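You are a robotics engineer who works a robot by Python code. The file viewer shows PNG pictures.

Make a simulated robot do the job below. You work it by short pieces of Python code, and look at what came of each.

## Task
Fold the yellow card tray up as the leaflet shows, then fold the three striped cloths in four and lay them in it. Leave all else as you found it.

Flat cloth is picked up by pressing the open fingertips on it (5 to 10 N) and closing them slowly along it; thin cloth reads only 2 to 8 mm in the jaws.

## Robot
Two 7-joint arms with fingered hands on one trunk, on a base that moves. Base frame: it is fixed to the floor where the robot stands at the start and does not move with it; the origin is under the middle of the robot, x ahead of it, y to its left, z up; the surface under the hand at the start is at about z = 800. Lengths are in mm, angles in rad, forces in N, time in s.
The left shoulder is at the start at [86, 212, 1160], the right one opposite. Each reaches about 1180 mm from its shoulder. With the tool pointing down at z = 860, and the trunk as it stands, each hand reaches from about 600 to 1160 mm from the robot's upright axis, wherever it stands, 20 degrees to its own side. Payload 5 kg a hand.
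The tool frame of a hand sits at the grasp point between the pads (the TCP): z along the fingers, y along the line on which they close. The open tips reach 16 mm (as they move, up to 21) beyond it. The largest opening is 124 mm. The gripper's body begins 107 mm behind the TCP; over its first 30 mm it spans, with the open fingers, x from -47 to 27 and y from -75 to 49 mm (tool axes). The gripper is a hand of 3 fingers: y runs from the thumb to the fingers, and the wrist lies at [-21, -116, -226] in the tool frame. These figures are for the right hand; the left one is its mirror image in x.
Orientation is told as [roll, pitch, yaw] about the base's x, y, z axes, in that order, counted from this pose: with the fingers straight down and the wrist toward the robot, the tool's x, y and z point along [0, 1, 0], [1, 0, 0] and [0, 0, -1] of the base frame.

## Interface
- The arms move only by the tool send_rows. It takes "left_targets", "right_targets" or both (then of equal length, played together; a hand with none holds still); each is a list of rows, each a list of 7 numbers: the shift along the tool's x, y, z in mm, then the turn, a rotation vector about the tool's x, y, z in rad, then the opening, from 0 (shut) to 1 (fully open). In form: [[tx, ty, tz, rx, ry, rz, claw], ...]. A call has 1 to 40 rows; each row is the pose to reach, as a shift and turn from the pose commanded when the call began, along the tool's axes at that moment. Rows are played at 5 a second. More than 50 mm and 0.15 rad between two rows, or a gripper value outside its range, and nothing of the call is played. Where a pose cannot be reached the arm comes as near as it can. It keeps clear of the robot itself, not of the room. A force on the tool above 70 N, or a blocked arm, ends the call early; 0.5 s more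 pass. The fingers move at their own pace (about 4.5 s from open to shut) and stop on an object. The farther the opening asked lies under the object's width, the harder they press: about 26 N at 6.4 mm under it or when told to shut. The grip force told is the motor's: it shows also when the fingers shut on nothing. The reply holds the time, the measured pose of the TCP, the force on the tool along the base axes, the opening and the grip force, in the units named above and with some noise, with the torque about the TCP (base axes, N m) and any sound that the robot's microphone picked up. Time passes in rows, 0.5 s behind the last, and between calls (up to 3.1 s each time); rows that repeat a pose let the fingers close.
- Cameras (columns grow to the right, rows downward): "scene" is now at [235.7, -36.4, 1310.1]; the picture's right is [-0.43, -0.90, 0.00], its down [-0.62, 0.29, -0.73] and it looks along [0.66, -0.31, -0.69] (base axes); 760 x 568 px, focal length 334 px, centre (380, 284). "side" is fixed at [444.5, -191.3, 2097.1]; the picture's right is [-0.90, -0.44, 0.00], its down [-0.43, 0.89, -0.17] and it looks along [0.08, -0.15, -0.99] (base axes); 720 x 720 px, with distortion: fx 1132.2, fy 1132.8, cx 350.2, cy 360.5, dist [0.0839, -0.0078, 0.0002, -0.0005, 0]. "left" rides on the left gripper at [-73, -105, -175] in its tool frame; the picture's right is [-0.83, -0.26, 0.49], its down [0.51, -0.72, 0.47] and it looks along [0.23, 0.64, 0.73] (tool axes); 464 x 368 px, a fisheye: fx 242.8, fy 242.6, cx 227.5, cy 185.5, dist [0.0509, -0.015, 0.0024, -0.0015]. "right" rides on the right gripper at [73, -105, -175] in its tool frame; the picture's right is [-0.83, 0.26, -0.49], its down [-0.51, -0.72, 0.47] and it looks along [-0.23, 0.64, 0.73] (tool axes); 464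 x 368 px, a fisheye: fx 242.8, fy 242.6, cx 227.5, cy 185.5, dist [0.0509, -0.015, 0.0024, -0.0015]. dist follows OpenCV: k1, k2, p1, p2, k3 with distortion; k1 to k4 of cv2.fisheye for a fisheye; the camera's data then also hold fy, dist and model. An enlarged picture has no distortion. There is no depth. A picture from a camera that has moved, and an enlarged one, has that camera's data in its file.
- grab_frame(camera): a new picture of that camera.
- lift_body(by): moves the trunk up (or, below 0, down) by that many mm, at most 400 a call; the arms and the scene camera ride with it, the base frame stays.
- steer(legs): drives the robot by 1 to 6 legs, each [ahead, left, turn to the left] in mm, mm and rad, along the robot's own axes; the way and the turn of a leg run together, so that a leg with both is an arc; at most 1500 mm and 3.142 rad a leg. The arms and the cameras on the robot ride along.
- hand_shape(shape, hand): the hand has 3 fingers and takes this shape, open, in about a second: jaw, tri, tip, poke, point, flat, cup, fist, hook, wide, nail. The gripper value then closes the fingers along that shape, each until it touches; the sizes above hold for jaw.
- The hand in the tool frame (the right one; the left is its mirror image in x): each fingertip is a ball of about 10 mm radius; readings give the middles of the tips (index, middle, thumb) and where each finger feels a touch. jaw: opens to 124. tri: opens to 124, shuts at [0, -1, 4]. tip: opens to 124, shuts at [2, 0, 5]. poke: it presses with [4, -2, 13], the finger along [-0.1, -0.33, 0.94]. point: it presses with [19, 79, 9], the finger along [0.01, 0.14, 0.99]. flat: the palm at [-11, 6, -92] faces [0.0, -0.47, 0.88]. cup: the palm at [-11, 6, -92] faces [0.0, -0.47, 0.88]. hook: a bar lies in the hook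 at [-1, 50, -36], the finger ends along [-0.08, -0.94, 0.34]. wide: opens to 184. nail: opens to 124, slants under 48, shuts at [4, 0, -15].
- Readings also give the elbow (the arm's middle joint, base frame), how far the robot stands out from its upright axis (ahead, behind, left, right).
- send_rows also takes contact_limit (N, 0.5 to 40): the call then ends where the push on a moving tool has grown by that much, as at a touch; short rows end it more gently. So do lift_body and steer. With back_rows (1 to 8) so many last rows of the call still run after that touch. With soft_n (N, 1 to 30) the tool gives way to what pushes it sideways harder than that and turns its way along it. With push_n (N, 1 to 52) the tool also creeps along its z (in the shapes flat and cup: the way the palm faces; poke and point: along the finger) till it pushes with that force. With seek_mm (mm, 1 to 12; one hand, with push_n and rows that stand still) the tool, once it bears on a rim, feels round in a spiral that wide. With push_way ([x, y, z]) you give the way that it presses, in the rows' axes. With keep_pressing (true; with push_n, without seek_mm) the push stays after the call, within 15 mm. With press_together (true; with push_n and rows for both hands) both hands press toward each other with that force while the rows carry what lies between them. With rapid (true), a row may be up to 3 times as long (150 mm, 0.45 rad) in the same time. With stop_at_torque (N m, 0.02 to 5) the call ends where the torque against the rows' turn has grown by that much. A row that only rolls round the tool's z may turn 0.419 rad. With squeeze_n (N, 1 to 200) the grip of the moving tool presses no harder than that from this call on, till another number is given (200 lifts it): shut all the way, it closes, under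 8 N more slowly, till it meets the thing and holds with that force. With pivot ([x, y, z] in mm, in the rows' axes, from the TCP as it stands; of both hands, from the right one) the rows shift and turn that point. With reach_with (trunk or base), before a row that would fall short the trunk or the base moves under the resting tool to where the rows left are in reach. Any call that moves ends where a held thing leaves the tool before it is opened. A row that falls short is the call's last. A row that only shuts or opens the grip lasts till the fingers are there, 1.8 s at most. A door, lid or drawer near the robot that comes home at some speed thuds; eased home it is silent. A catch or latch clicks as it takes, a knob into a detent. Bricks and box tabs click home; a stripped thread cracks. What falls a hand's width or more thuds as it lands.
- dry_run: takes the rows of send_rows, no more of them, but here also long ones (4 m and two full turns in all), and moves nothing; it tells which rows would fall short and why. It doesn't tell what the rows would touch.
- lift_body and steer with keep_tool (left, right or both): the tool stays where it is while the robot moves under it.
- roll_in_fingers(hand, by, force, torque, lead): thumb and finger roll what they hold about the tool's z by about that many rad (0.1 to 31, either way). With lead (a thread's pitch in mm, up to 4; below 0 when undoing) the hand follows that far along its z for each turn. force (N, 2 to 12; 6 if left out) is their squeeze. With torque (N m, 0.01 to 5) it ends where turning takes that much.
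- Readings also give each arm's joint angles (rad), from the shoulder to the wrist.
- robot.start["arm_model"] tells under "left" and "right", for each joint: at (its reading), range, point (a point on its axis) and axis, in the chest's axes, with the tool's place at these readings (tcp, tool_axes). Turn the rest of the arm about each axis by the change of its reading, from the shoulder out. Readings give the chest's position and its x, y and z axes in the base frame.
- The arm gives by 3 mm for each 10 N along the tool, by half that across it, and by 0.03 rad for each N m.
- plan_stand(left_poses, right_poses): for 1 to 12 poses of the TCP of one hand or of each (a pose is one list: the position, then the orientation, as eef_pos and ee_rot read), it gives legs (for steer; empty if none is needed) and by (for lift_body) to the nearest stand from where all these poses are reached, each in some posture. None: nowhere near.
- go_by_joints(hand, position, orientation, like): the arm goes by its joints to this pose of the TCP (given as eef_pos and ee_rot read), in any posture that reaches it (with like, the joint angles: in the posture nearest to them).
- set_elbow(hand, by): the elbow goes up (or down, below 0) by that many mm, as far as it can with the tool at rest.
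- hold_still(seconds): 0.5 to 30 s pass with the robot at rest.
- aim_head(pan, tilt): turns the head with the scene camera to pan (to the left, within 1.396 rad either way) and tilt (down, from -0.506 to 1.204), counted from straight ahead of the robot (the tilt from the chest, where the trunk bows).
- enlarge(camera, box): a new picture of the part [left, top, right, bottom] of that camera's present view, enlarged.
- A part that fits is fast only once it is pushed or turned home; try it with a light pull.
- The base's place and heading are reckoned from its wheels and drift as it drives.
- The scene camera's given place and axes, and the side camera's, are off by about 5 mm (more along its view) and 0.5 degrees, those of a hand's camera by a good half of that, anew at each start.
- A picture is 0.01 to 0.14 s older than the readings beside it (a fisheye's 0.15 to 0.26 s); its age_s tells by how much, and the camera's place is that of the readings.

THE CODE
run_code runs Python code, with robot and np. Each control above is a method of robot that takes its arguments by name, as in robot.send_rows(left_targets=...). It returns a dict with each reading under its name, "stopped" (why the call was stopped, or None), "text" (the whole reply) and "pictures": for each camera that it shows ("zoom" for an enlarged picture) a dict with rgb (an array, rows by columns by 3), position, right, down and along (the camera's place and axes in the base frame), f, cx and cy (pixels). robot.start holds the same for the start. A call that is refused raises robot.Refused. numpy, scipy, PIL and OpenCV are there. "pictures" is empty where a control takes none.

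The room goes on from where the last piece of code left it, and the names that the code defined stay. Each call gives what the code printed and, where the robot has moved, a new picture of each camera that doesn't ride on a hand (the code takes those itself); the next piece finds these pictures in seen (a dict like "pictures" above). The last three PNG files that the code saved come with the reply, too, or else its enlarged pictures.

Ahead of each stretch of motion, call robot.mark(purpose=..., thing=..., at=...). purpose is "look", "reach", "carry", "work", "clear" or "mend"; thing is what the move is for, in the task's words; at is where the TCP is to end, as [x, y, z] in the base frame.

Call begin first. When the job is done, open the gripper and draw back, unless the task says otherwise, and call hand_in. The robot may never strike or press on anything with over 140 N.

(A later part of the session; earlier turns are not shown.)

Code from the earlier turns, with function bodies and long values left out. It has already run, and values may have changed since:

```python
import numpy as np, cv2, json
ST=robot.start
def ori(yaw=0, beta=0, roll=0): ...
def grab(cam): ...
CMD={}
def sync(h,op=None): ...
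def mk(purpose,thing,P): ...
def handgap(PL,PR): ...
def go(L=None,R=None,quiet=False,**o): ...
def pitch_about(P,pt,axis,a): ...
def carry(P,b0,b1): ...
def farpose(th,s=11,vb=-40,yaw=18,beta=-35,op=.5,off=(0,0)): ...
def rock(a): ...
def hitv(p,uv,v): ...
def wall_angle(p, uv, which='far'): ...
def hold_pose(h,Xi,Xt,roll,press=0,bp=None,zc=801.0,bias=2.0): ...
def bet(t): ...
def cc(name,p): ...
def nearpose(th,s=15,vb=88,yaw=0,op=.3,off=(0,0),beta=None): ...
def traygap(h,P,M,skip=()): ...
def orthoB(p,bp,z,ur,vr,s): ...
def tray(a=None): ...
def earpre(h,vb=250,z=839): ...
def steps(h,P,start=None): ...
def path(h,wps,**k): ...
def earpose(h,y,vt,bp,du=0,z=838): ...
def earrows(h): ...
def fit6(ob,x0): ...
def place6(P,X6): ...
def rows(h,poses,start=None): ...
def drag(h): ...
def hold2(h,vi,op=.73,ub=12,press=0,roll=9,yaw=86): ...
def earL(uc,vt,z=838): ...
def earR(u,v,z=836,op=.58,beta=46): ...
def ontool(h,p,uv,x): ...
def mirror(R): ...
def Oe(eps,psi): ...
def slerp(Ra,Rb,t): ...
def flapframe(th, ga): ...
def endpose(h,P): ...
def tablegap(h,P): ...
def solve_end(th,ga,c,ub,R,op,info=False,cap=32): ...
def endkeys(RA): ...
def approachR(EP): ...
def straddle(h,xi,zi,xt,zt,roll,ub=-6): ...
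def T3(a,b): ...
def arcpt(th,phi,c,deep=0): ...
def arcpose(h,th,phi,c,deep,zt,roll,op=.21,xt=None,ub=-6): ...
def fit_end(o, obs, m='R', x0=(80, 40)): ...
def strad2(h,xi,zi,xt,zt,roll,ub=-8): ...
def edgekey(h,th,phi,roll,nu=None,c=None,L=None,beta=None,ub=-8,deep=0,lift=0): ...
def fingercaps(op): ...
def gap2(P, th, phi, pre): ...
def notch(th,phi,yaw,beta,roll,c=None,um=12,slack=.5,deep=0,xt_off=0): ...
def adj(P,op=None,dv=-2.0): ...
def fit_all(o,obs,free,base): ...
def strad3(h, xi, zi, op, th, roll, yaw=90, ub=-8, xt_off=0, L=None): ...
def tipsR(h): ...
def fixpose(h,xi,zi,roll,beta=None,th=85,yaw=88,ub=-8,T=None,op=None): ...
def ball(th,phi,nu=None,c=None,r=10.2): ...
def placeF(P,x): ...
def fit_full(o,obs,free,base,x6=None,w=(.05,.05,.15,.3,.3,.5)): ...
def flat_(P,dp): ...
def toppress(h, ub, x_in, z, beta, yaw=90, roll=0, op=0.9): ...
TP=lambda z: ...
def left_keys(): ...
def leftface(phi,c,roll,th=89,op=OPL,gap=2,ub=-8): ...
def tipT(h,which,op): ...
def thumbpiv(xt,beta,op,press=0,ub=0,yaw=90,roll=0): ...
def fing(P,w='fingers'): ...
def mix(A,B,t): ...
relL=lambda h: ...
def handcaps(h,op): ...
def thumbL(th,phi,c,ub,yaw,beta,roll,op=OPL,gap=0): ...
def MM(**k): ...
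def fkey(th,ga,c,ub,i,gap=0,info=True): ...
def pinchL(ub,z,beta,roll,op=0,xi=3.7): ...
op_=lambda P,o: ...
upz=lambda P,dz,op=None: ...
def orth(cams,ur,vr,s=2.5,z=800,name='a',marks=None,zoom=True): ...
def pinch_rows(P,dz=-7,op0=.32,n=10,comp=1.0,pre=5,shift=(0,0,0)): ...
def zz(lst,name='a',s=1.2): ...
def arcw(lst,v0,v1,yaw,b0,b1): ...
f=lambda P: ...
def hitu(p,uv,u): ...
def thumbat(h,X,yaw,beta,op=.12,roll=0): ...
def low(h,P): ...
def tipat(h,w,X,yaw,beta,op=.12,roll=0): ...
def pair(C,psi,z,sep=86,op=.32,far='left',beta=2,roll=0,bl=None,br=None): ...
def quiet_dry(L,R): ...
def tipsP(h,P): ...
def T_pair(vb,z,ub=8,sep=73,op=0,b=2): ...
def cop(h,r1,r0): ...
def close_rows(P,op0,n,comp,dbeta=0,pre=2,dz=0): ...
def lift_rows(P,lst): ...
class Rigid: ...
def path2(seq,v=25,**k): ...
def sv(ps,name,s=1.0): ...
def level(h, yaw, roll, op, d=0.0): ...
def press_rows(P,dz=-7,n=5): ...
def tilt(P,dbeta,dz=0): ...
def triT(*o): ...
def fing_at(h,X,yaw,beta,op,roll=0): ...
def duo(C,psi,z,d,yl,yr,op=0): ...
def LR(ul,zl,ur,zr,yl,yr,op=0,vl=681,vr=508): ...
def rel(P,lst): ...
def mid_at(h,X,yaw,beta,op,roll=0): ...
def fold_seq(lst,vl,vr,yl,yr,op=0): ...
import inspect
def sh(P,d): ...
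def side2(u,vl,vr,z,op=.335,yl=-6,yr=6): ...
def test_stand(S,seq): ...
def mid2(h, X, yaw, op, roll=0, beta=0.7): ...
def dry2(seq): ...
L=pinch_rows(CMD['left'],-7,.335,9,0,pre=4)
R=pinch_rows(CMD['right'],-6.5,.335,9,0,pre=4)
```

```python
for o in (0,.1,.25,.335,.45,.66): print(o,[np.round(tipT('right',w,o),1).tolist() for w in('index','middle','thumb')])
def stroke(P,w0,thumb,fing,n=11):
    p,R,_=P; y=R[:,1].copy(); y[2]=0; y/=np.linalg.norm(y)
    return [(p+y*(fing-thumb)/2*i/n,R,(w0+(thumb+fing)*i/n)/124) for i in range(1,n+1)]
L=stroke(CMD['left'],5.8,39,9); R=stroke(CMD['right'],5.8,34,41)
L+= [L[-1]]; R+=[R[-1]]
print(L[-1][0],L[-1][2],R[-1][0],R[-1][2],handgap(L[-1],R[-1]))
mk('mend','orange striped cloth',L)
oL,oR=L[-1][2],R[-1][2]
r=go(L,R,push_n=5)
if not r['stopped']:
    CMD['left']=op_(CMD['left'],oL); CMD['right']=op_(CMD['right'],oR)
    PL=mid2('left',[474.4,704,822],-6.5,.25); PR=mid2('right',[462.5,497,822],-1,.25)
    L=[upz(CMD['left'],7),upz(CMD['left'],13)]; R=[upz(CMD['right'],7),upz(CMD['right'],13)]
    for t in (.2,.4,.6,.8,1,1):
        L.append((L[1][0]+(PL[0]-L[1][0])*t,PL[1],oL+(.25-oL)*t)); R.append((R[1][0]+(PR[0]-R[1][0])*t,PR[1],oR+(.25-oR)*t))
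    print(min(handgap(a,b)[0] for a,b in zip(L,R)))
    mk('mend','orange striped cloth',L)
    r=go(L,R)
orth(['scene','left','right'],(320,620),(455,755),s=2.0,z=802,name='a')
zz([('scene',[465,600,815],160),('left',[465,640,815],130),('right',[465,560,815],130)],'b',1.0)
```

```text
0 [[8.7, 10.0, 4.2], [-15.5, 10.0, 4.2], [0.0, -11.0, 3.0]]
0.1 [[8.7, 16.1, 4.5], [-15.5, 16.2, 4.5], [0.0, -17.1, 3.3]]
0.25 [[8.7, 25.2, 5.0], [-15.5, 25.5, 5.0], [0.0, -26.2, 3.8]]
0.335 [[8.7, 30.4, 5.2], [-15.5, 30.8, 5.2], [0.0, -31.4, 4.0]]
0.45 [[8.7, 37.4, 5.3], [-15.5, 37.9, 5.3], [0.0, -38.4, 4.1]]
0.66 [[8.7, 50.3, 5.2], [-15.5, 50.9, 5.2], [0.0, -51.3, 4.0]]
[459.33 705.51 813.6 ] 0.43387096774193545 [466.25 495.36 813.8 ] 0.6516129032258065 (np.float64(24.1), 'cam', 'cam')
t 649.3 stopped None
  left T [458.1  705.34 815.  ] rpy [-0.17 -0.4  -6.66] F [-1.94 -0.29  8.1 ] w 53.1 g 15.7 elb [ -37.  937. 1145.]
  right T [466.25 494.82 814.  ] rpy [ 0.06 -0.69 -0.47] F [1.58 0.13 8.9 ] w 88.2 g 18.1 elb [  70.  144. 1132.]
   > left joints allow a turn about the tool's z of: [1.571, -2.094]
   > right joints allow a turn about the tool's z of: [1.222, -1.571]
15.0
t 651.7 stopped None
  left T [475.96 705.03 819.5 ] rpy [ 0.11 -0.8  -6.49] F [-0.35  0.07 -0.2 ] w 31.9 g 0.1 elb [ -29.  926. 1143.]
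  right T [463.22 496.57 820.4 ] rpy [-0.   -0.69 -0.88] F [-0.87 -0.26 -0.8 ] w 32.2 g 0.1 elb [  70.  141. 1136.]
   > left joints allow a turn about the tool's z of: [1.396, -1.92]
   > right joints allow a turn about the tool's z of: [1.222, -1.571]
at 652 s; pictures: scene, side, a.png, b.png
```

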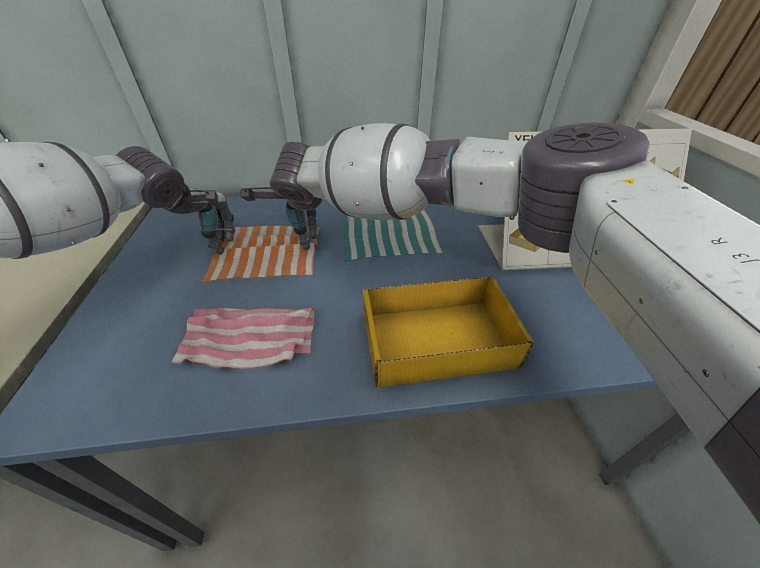

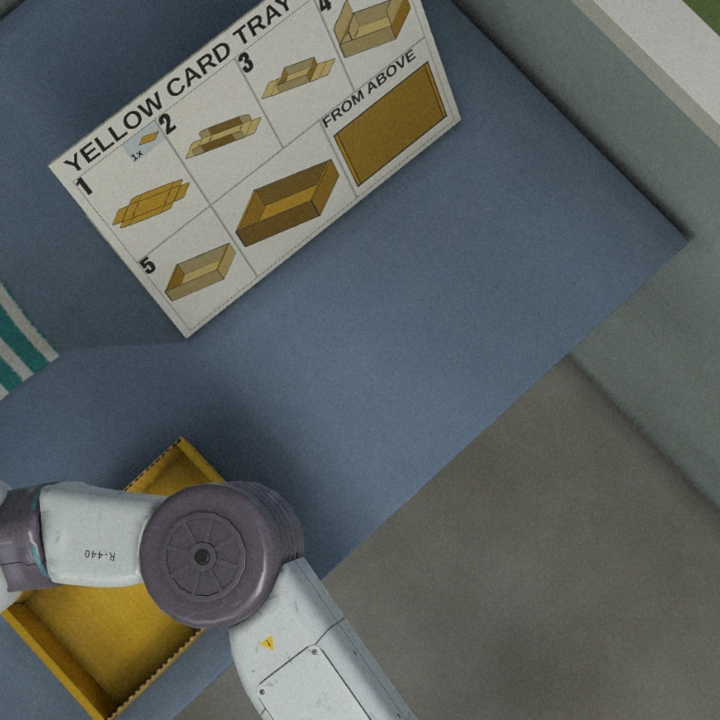

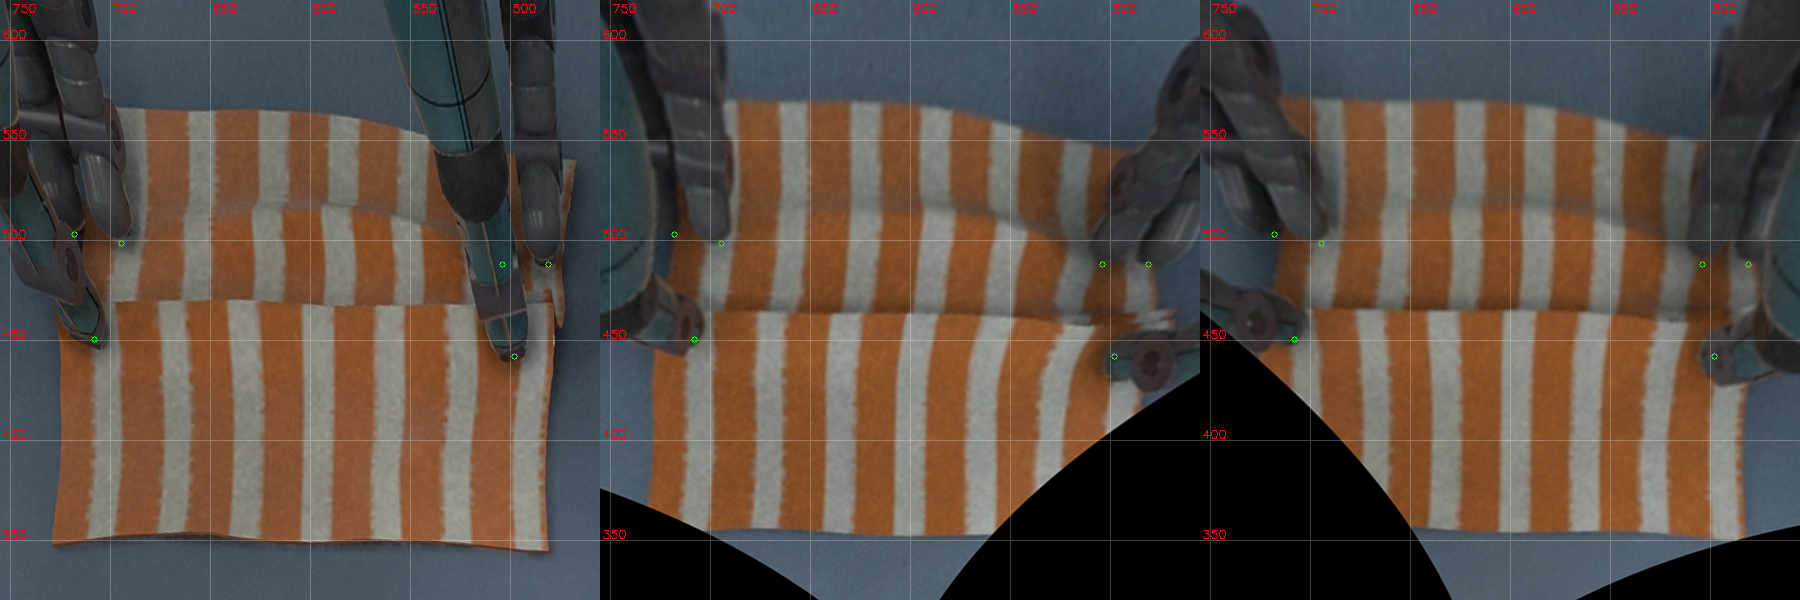

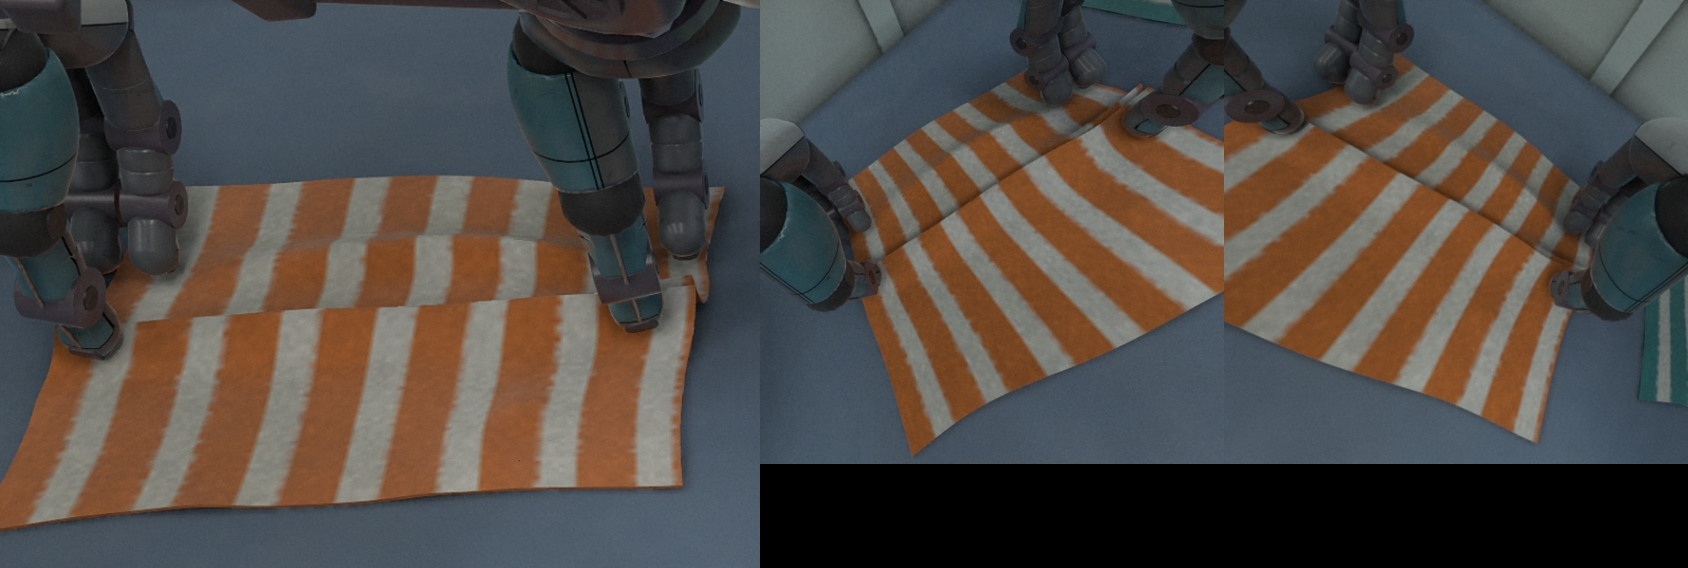

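```python
zz([('scene',[455,485,808],35),('scene',[462,715,808],35)],'a',1.15)
zz([('left',[455,495,808],35),('right',[460,705,808],35),('left',[460,700,808],35),('right',[455,495,808],35)],'b',1.0)
print(ST['text'])
```

```text
t: 651.7
left_eef_pos: [1124.0, 191.1, 819.5]
left_ee_rot: [0.002, -0.014, -0.517]
left_ft_force: [-0.3, 0.2, -0.2]
left_wrist_torque: [-0.03, -0.07, -0.02]
left_width: 31.9
left_finger_force: 0.1
left_shape: wide
left_fingertips: [[-8.0, 23.5, 5.4], [15.8, 24.9, 4.6], [-0.4, -26.0, 3.1]]
left_joint angles: [2.129, 0.744, -1.805, 1.281, 1.26, -0.757, 0.616]
left_elbow: [747.0, 592.9, 1142.9]
right_eef_pos: [1030.4, 4.4, 820.4]
right_ee_rot: [0.0, -0.012, -0.419]
right_ft_force: [-0.9, 0.1, -0.8]
right_wrist_torque: [-0.01, -0.21, 0.02]
right_width: 32.2
right_finger_force: 0.1
right_shape: wide
right_fingertips: [[7.8, 24.2, 4.1], [-15.3, 24.5, 3.3], [0.9, -21.7, 3.3]]
right_joint angles: [2.115, 0.206, -1.787, 1.178, 1.005, -1.049, 1.218]
right_elbow: [529.1, -168.0, 1135.8]
left joints allow a turn about the tool's z of: [1.396, -1.92]
right joints allow a turn about the tool's z of: [1.222, -1.571]
trunk travel left (down, up): [-348.0, 215.0]
robot x, y, heading: [119.8, 307.6, -0.408]
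stands out: [1040.0, 280.0, 600.0, 360.0]
chest position: [185.2, 278.9, 1166.4]
chest axes: [[0.7741, -0.3315, -0.5393], [0.3936, 0.9193, 0.0], [0.4958, -0.2123, 0.8421]]
head pan, tilt: [-0.12, 0.75]
at 652 s; pictures: a.png, b.png
```

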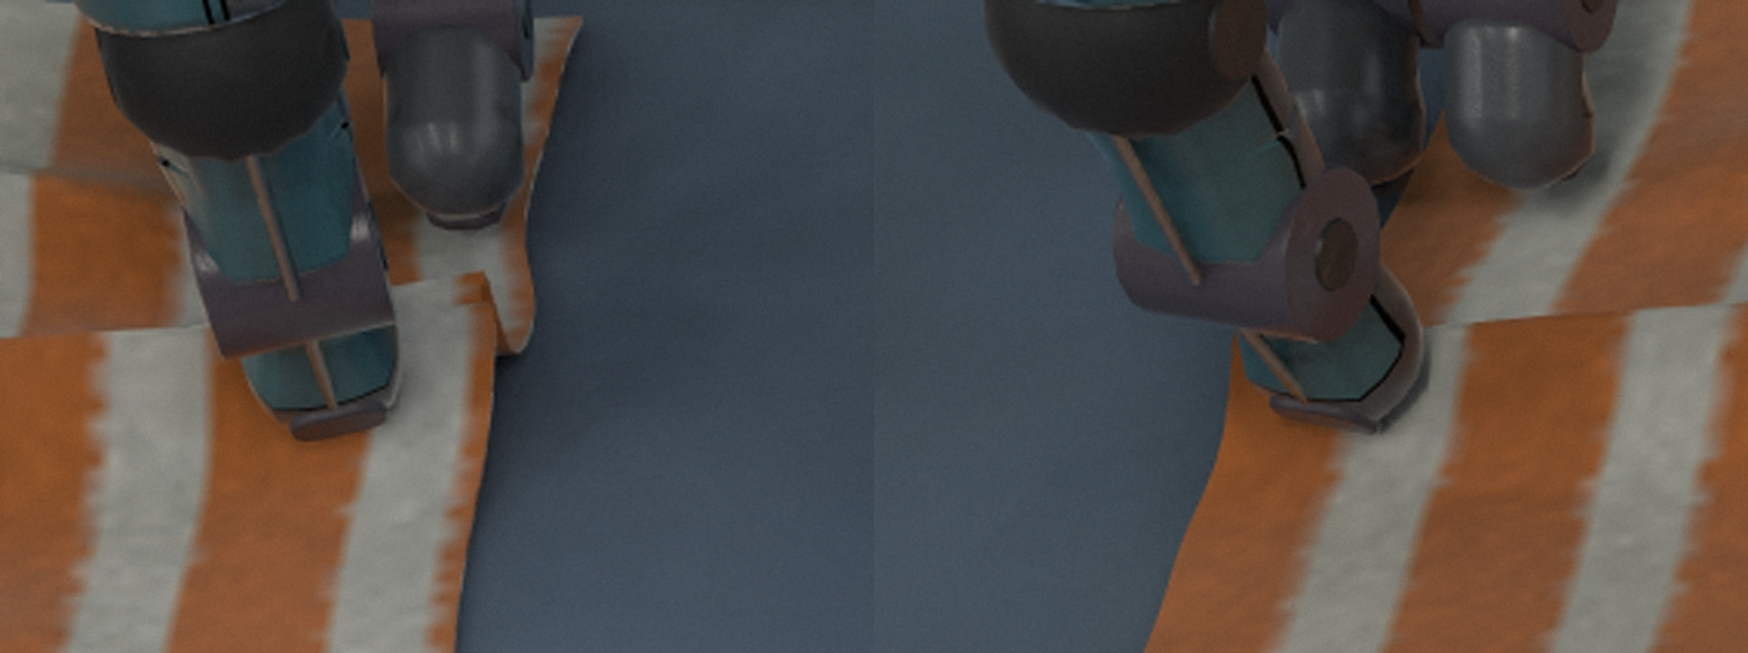

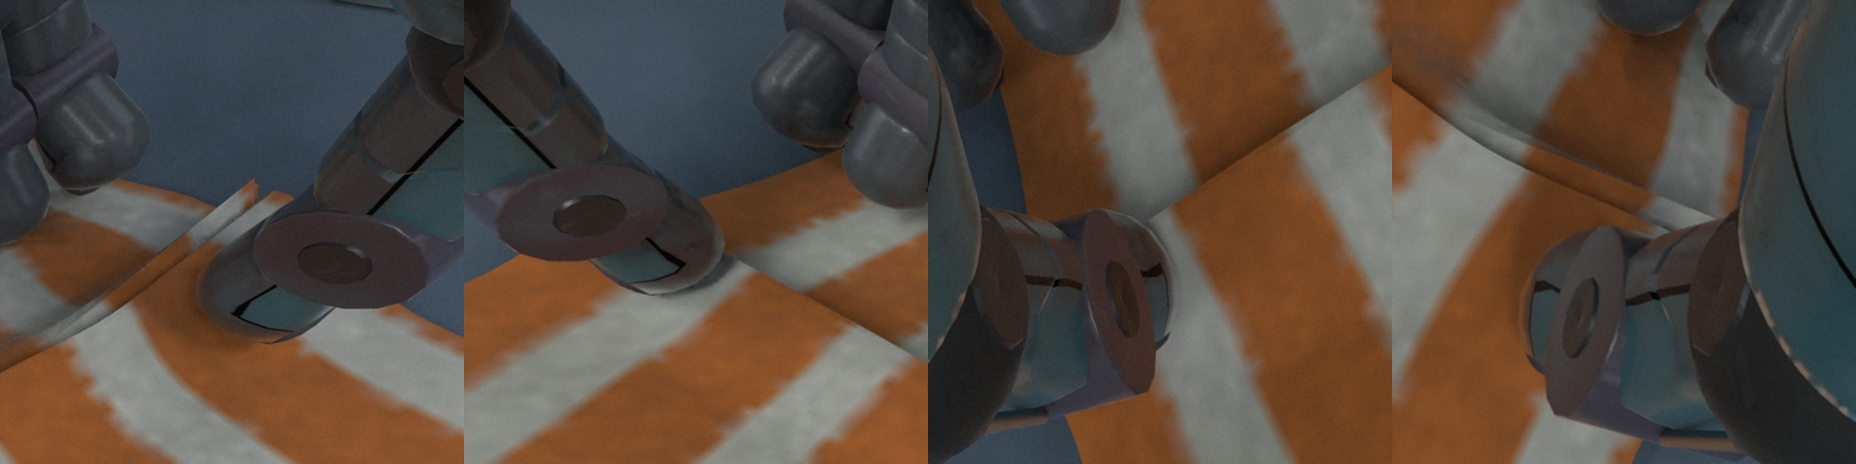

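```python
sync('left',.25); sync('right',.25)
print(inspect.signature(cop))
PL=mid_at('left',[466,698,819],-8,-0.2,.48); PR=mid_at('right',[458,502,819],3,0.0,.48)
print(tipsP('left',PL),tipsP('right',PR),handgap(PL,PR))
def lin(A,B,n,arc=0):
    from scipy.spatial.transform import Rotation as Ro
    rv=Ro.from_matrix(A[1].T@B[1]).as_rotvec()
    return [(A[0]+(B[0]-A[0])*t+[0,0,arc*np.sin(np.pi*t)],A[1]@Ro.from_rotvec(rv*t).as_matrix(),A[2]+(B[2]-A[2])*t) for t in np.arange(1,n+1)/n]
L=lin(CMD['left'],PL,6,6); R=lin(CMD['right'],PR,6,6)
mk('mend','orange striped cloth',L)
r0=go(L,R); FREE=r0
if not r0['stopped']:
    sync('left',.48); sync('right',.48)
    A=(np.array([*CMD['left'][0][:2],814.5]),PL[1],.48); B=(np.array([*CMD['right'][0][:2],814.5]),PR[1],.48)
    L=lin(CMD['left'],A,2)+[A]+stroke(A,.48*124,42,0,10); R=lin(CMD['right'],B,2)+[B]+stroke(B,.48*124,58,0,10)
    L+=[L[-1]]; R+=[R[-1]]; oL,oR=L[-1][2],R[-1][2]; print(oL,oR,handgap(L[-1],R[-1]))
    mk('mend','orange striped cloth',L)
    r=go(L,R,push_n=8)
    CMD['left']=op_(CMD['left'],oL); CMD['right']=op_(CMD['right'],oR)
    for h in('left','right'): print(h,cop(h,r,FREE), r[h+'_wrist_torque'],FREE[h+'_wrist_torque'])
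orth(['scene','left','right'],(290,620),(455,755),s=2.0,z=802,name='a')
zz([('scene',[465,600,815],160),('left',[465,640,815],130),('right',[465,560,815],130)],'b',1.0)
```

```text
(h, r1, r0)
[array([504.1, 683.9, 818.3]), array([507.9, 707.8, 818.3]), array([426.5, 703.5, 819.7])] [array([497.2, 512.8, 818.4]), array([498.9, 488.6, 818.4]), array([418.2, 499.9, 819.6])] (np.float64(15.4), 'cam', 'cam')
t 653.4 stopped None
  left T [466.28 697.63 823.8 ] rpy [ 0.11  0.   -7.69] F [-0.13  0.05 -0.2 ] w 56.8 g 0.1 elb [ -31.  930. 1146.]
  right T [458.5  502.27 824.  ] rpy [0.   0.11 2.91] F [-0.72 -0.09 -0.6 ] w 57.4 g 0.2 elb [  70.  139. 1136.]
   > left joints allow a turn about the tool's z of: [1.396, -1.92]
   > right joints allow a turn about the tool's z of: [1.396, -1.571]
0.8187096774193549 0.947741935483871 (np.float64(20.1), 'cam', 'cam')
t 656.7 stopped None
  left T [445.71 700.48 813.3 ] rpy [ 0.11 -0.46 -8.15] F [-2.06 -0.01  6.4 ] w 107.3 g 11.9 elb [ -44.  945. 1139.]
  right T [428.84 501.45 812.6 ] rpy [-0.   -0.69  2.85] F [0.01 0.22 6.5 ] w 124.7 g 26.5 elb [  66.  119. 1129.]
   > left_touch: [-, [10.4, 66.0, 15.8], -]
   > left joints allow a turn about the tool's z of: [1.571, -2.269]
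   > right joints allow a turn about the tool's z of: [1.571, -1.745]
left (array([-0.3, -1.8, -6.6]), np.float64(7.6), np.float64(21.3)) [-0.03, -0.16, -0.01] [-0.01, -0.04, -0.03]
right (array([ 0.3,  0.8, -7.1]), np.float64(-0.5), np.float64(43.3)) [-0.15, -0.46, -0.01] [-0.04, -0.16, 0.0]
at 658 s; pictures: scene, side, a.png, b.png
```

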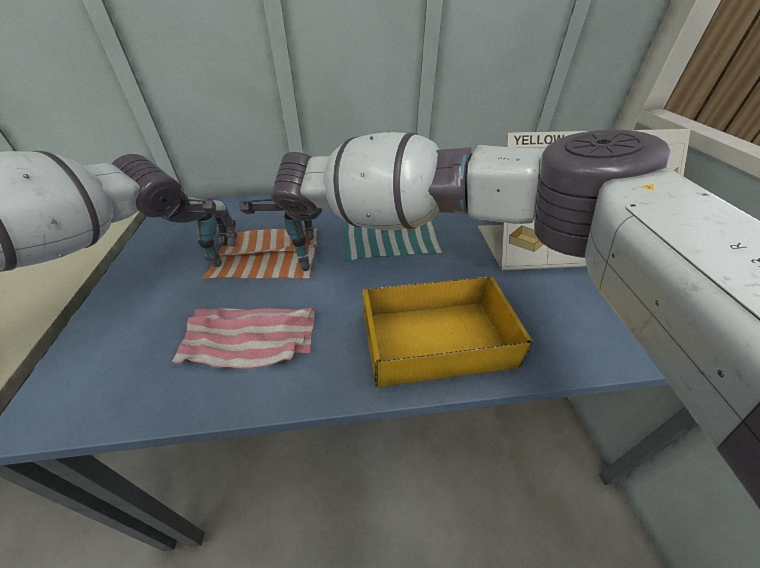

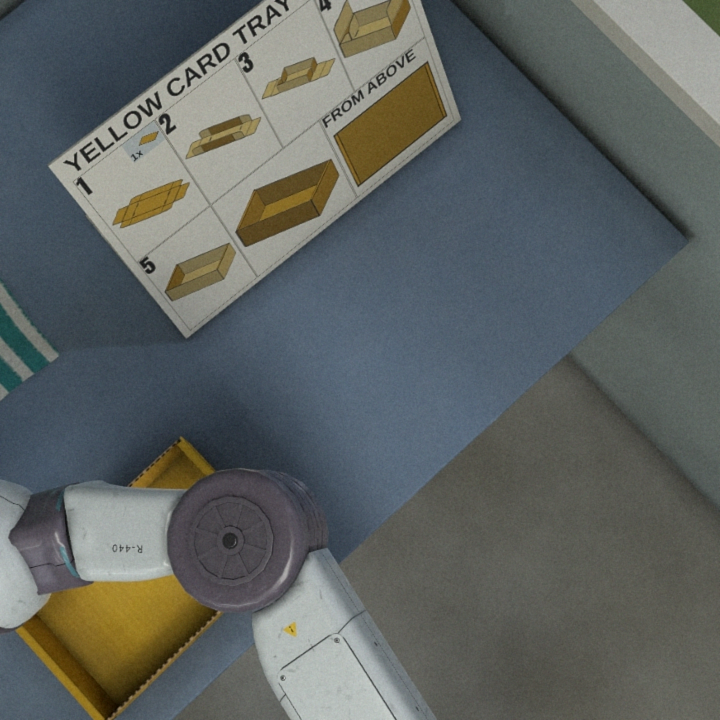

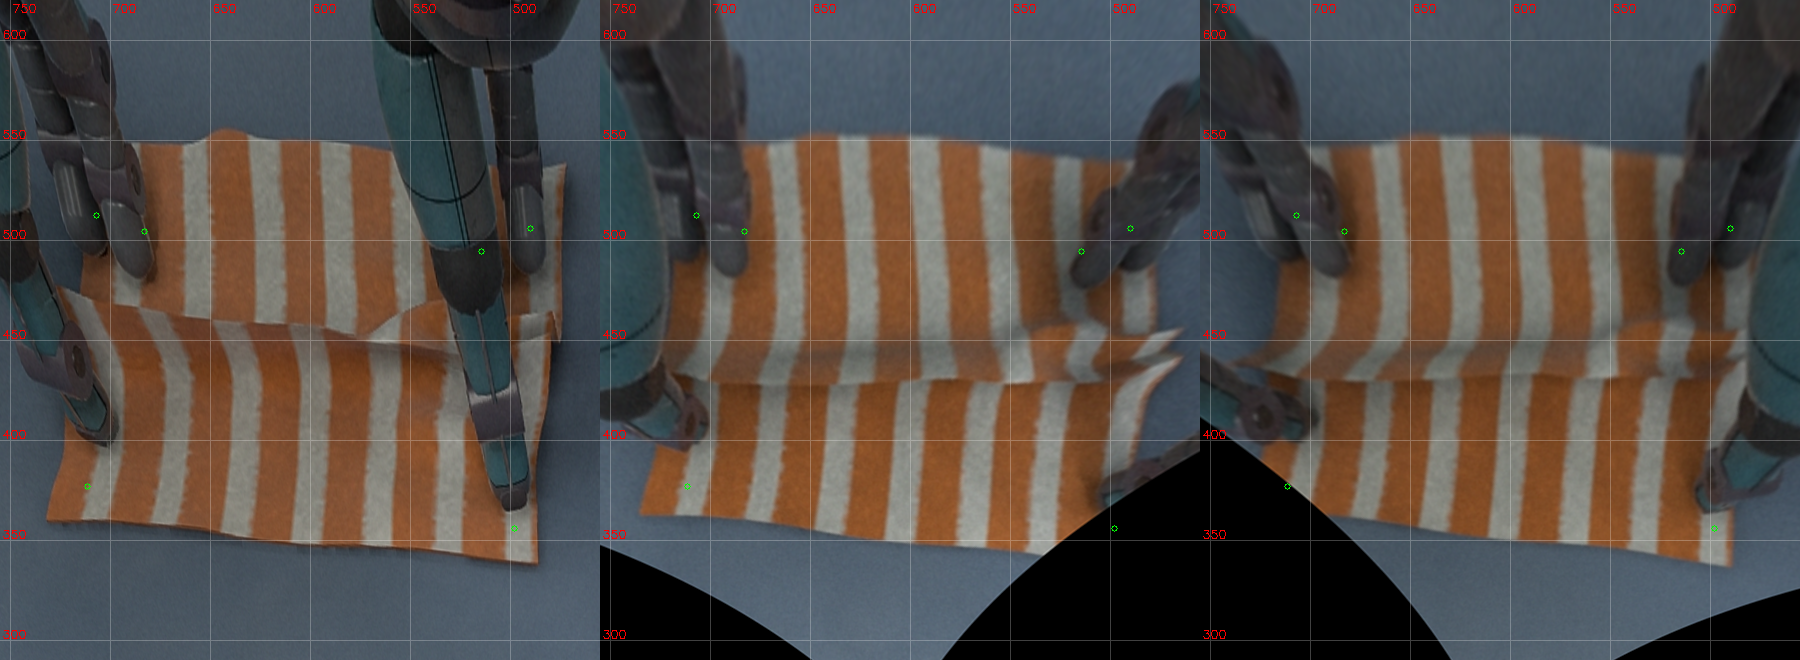

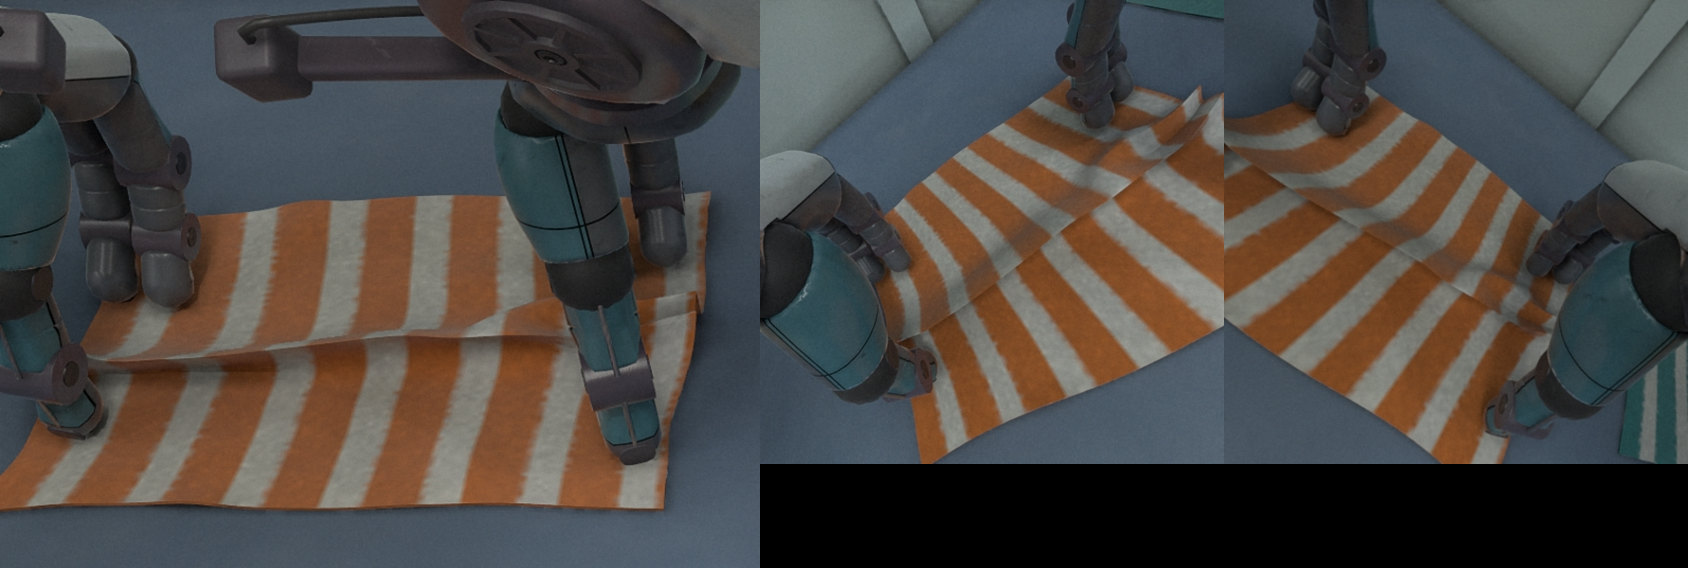

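```python
r=robot.dry_run(left_targets=[[0,0,0,0,0,0,.8]],right_targets=[[0,0,0,0,0,0,.9]])
print(r['text'][:1500])
print(ST['text'])
zz([('scene',[445,485,812],45),('scene',[445,715,812],45)],'a',1.15)
```

```text
every row is in reach
left fingertips at the last pose, as now bent (base frame): [[1125.0, 171.0, 803.0], [1139.0, 189.0, 802.0], [1061.0, 219.0, 805.0]]
right fingertips at the last pose, as now bent (base frame): [[1052.0, 11.0, 803.0], [1051.0, -13.0, 803.0], [946.0, 40.0, 803.0]]
t: 656.7
left_eef_pos: [1094.4, 198.8, 813.3]
left_ee_rot: [0.002, -0.008, -0.546]
left_ft_force: [-1.9, 0.8, 6.4]
left_wrist_torque: [-0.03, -0.16, -0.01]
left_width: 107.3
left_finger_force: 11.9
left_shape: wide
left_fingertips: [[-9.1, 60.6, 4.2], [15.8, 64.9, 3.9], [0.8, -70.0, 2.3]]
left_touch: [-, [10.4, 66.0, 15.8], -]
left_joint angles: [2.117, 0.794, -1.792, 1.379, 1.215, -0.766, 0.642]
left_elbow: [739.8, 616.0, 1139.1]
right_eef_pos: [1000.7, 22.4, 812.6]
right_ee_rot: [0.0, -0.012, -0.354]
right_ft_force: [0.1, 0.2, 6.5]
right_wrist_torque: [-0.15, -0.46, -0.01]
right_width: 124.7
right_finger_force: 26.5
right_shape: wide
right_fingertips: [[9.6, 65.8, 5.7], [-15.4, 76.4, 3.2], [0.1, -73.4, 2.1]]
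right_joint angles: [2.098, 0.255, -1.772, 1.3, 0.958, -1.056, 1.23]
right_elbow: [517.0, -186.8, 1129.0]
left joints allow a turn about the tool's z of: [1.571, -2.269]
right joints allow a turn about the tool's z of: [1.571, -1.745]
trunk travel left (down, up): [-348.0, 215.0]
robot x, y, heading: [119.8, 307.6, -0.408]
stands out: [1030.0, 290.0, 620.0, 390.0]
chest position: [183.3, 279.4, 1166.3]
chest axes: [[0.7749, -0.3317, -0.538], [0.3936, 0.9193, 0.0002], [0.4945, -0.2119, 0.8429]]
head pan, tilt: [-0.12, 0.75]
at 658 s; pictures: scene, side, a.png
```

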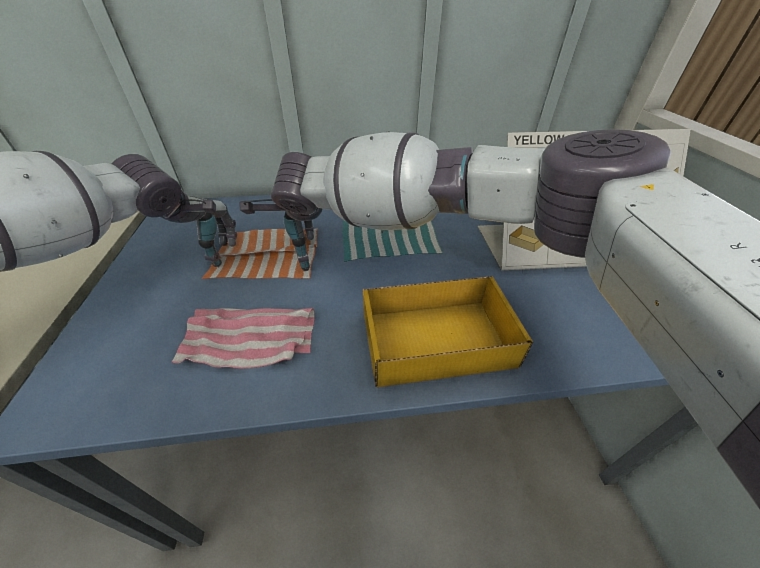

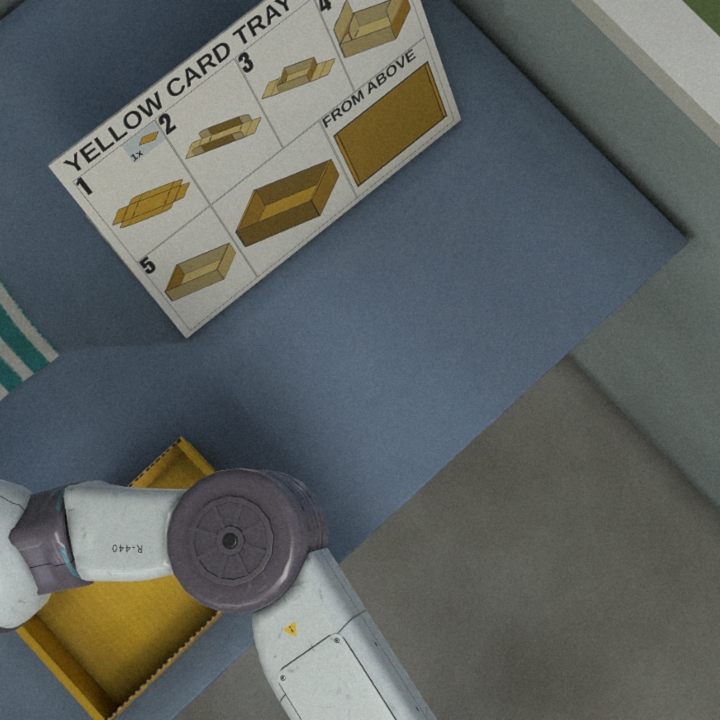

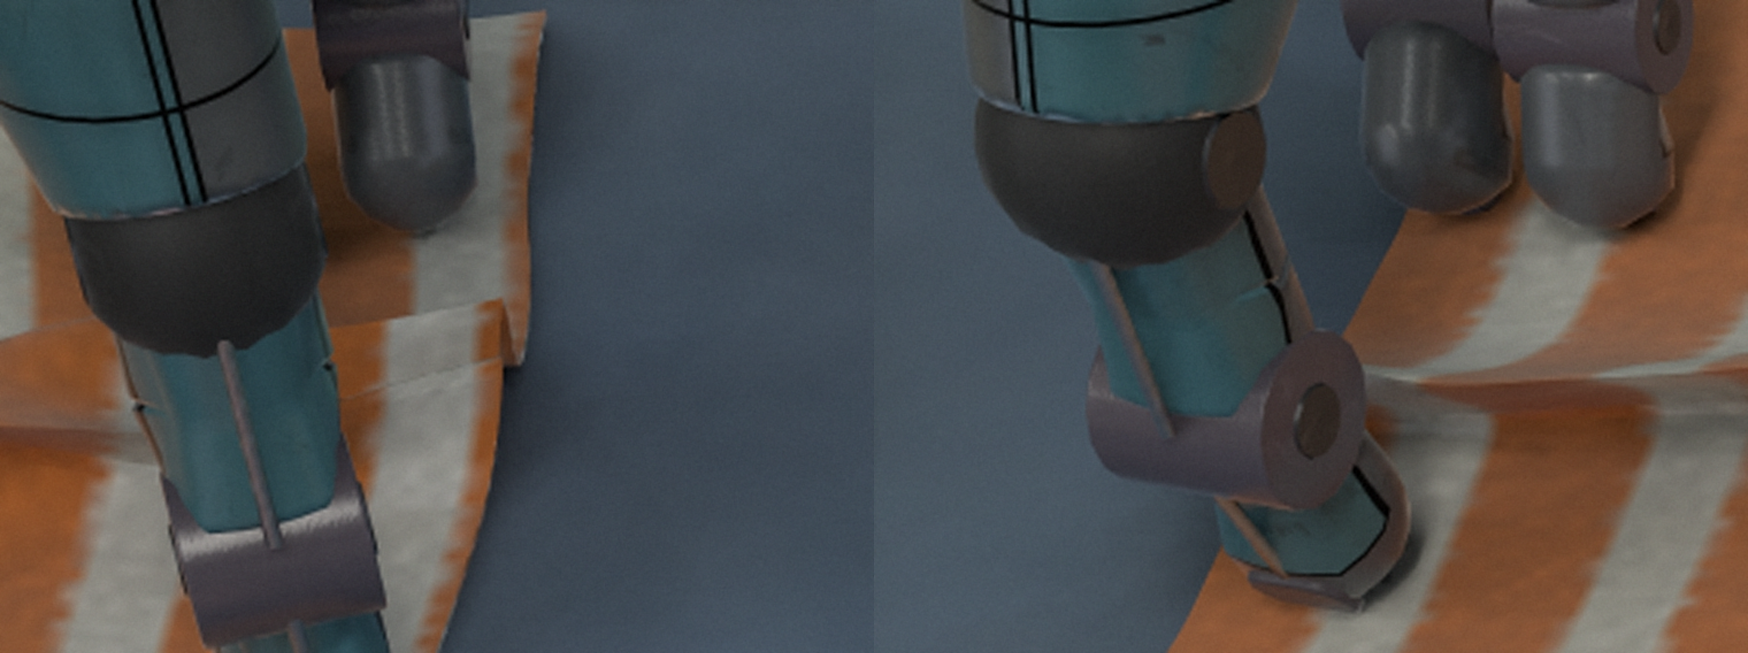

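```python
print([np.round(tipT('right',w,o),1).tolist() for o in (1.0,1.1,1.2) for w in('index','thumb')])
A=(CMD['left'][0],ori(-8.1,0.85,0),0); B=(CMD['right'][0],ori(2.85,1.1,0),0)   # CMD holds the loaded pitch: +0.4 deg on it
L=stroke(A,66,62,8,11); R=stroke(B,90,52,8,11)
L+=[L[-1],upz(L[-1],14),upz(L[-1],32)]; R+=[R[-1],upz(R[-1],14),upz(R[-1],32)]
oL,oR=L[-1][2],R[-1][2]; print(oL,oR,L[-1][0],R[-1][0],tipsP('left',L[-4]),tipsP('right',R[-4]),handgap(L[-1],R[-1]))
mk('mend','orange striped cloth',L)
r=go(L,R,push_n=9)
sync('left',oL); sync('right',oR)
orth(['scene','left','right'],(270,600),(455,755),s=2.0,z=802,name='a')
zz([('scene',[445,600,815],160),('left',[445,640,815],130),('right',[445,560,815],130)],'b',1.0)
```

```text
[[8.7, 71.0, 4.2], [0.0, -72.0, 3.0], [8.7, 77.3, 1.9], [0.0, -78.3, 0.7], [8.7, 83.6, -2.2], [0.0, -84.6, -3.4]]
1.096774193548387 1.2096774193548387 [418.98 704.28 845.3 ] [406.87 500.36 844.6 ] [array([494.1, 684.8, 812.5]), array([498.6, 708.6, 812.5]), array([341.7, 715.3, 811.4])] [array([490.5, 513.2, 816.9]), array([492.9, 489.1, 816.9]), array([321.7, 496.1, 814.8])] (np.float64(24.2), 'cam', 'cam')
t 661.1 stopped None
  left T [419.82 705.08 830.5 ] rpy [-0.29 -0.17 -8.15] F [-0.17  0.14 -0.3 ] w 136.9 g 0.1 elb [ -64.  967. 1145.]
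  right T [406.92 499.81 836.5 ] rpy [ 0.   -0.4   2.91] F [-1.12  0.07 -0.5 ] w 150.5 g 0.0 elb [  63.  101. 1140.]
   > left joints allow a turn about the tool's z of: [1.92, -2.793]
   > right joints allow a turn about the tool's z of: [1.745, -2.094]
at 661 s; pictures: scene, side, a.png, b.png
```

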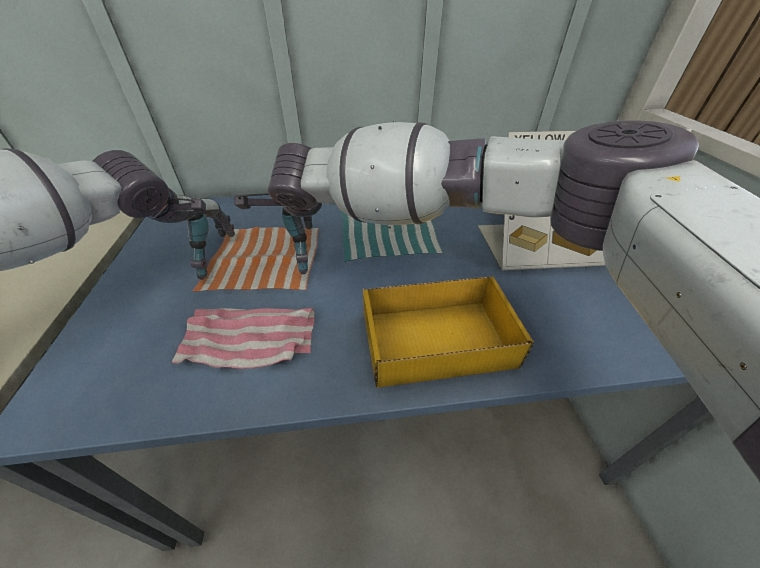

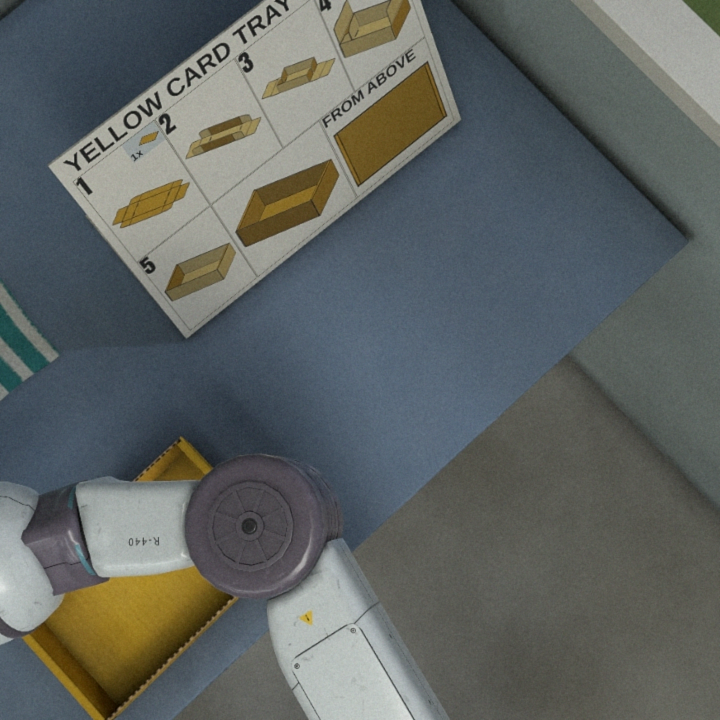

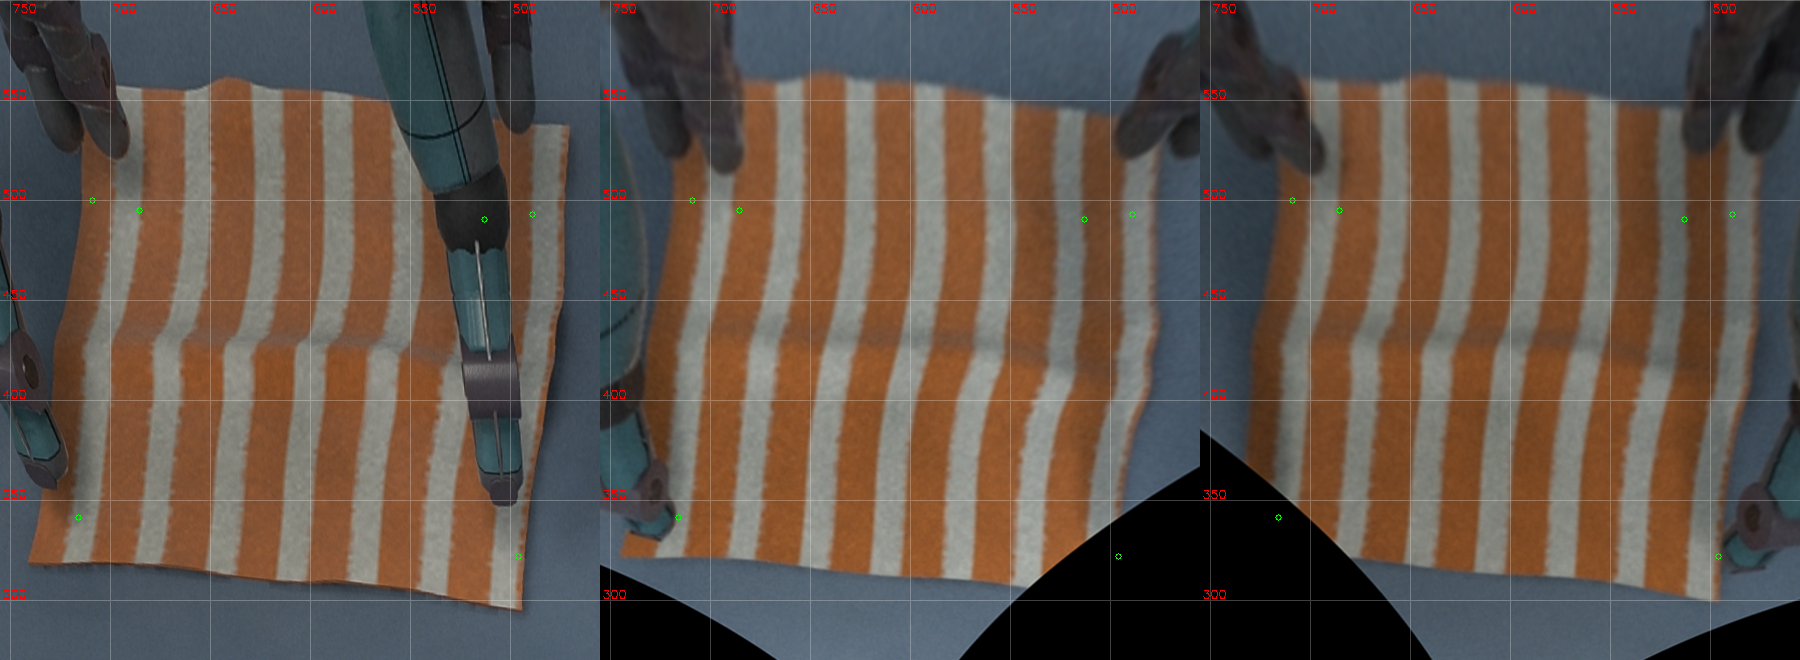

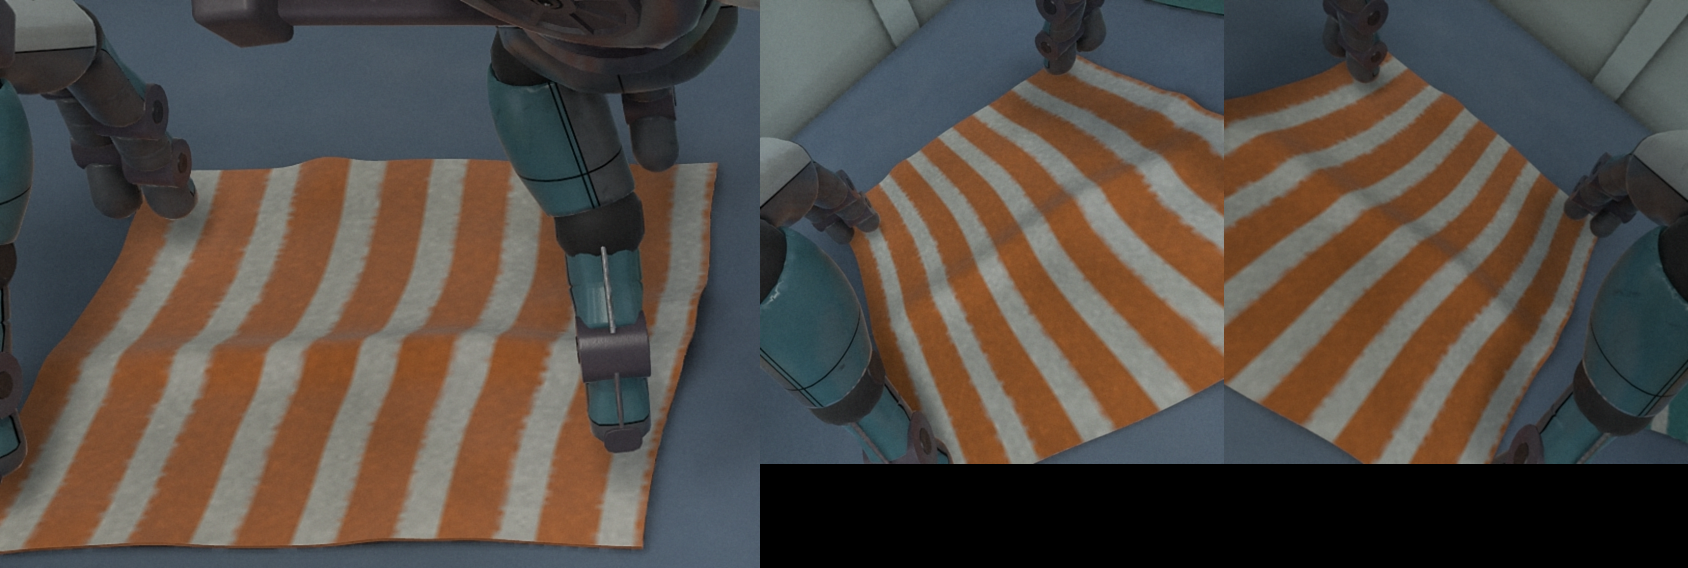

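```python
PL=mid_at('left',[439.5,702,826],-9,0.3,.25); PR=mid_at('right',[424,501,826],0.5,0.4,.25)
print(tipsP('left',PL),tipsP('right',PR),handgap(PL,PR))
L=lin(CMD['left'],PL,14,3); R=lin(CMD['right'],PR,14,2)
mk('reach','orange striped cloth',L)
FREE=go(L,R)
orth(['scene','left','right'],(270,600),(455,755),s=2.0,z=802,name='a')
print(FREE['left_fingertips'],FREE['right_fingertips'])
```

```text
[array([463.5, 689.4, 825.5]), array([467.6, 713.2, 825.5]), array([414. , 706. , 826.5])] [array([449.6, 509.9, 825.6]), array([450.1, 485.7, 825.6]), array([398.2, 500.8, 826.4])] (np.float64(17.8), 'cam', 'cam')
t 664.4 stopped None
  left T [439.2  701.72 830.5 ] rpy [-0.29 -0.11 -8.78] F [-0.21  0.24 -0.3 ] w 33.9 g 0.1 elb [ -52.  953. 1142.]
  right T [424.69 500.98 830.4 ] rpy [-0.11 -0.34  0.96] F [-0.85 -0.04 -0.5 ] w 34.8 g 0.0 elb [  66.  115. 1133.]
   > left joints allow a turn about the tool's z of: [1.571, -2.443]
   > right joints allow a turn about the tool's z of: [1.571, -1.92]
[[-7.9, 26.0, 5.3], [15.2, 26.1, 5.0], [0.5, -27.4, 3.8]] [[8.0, 26.1, 5.6], [-15.1, 27.8, 4.9], [0.0, -29.1, 4.0]]
at 664 s; pictures: scene, side, a.png
```

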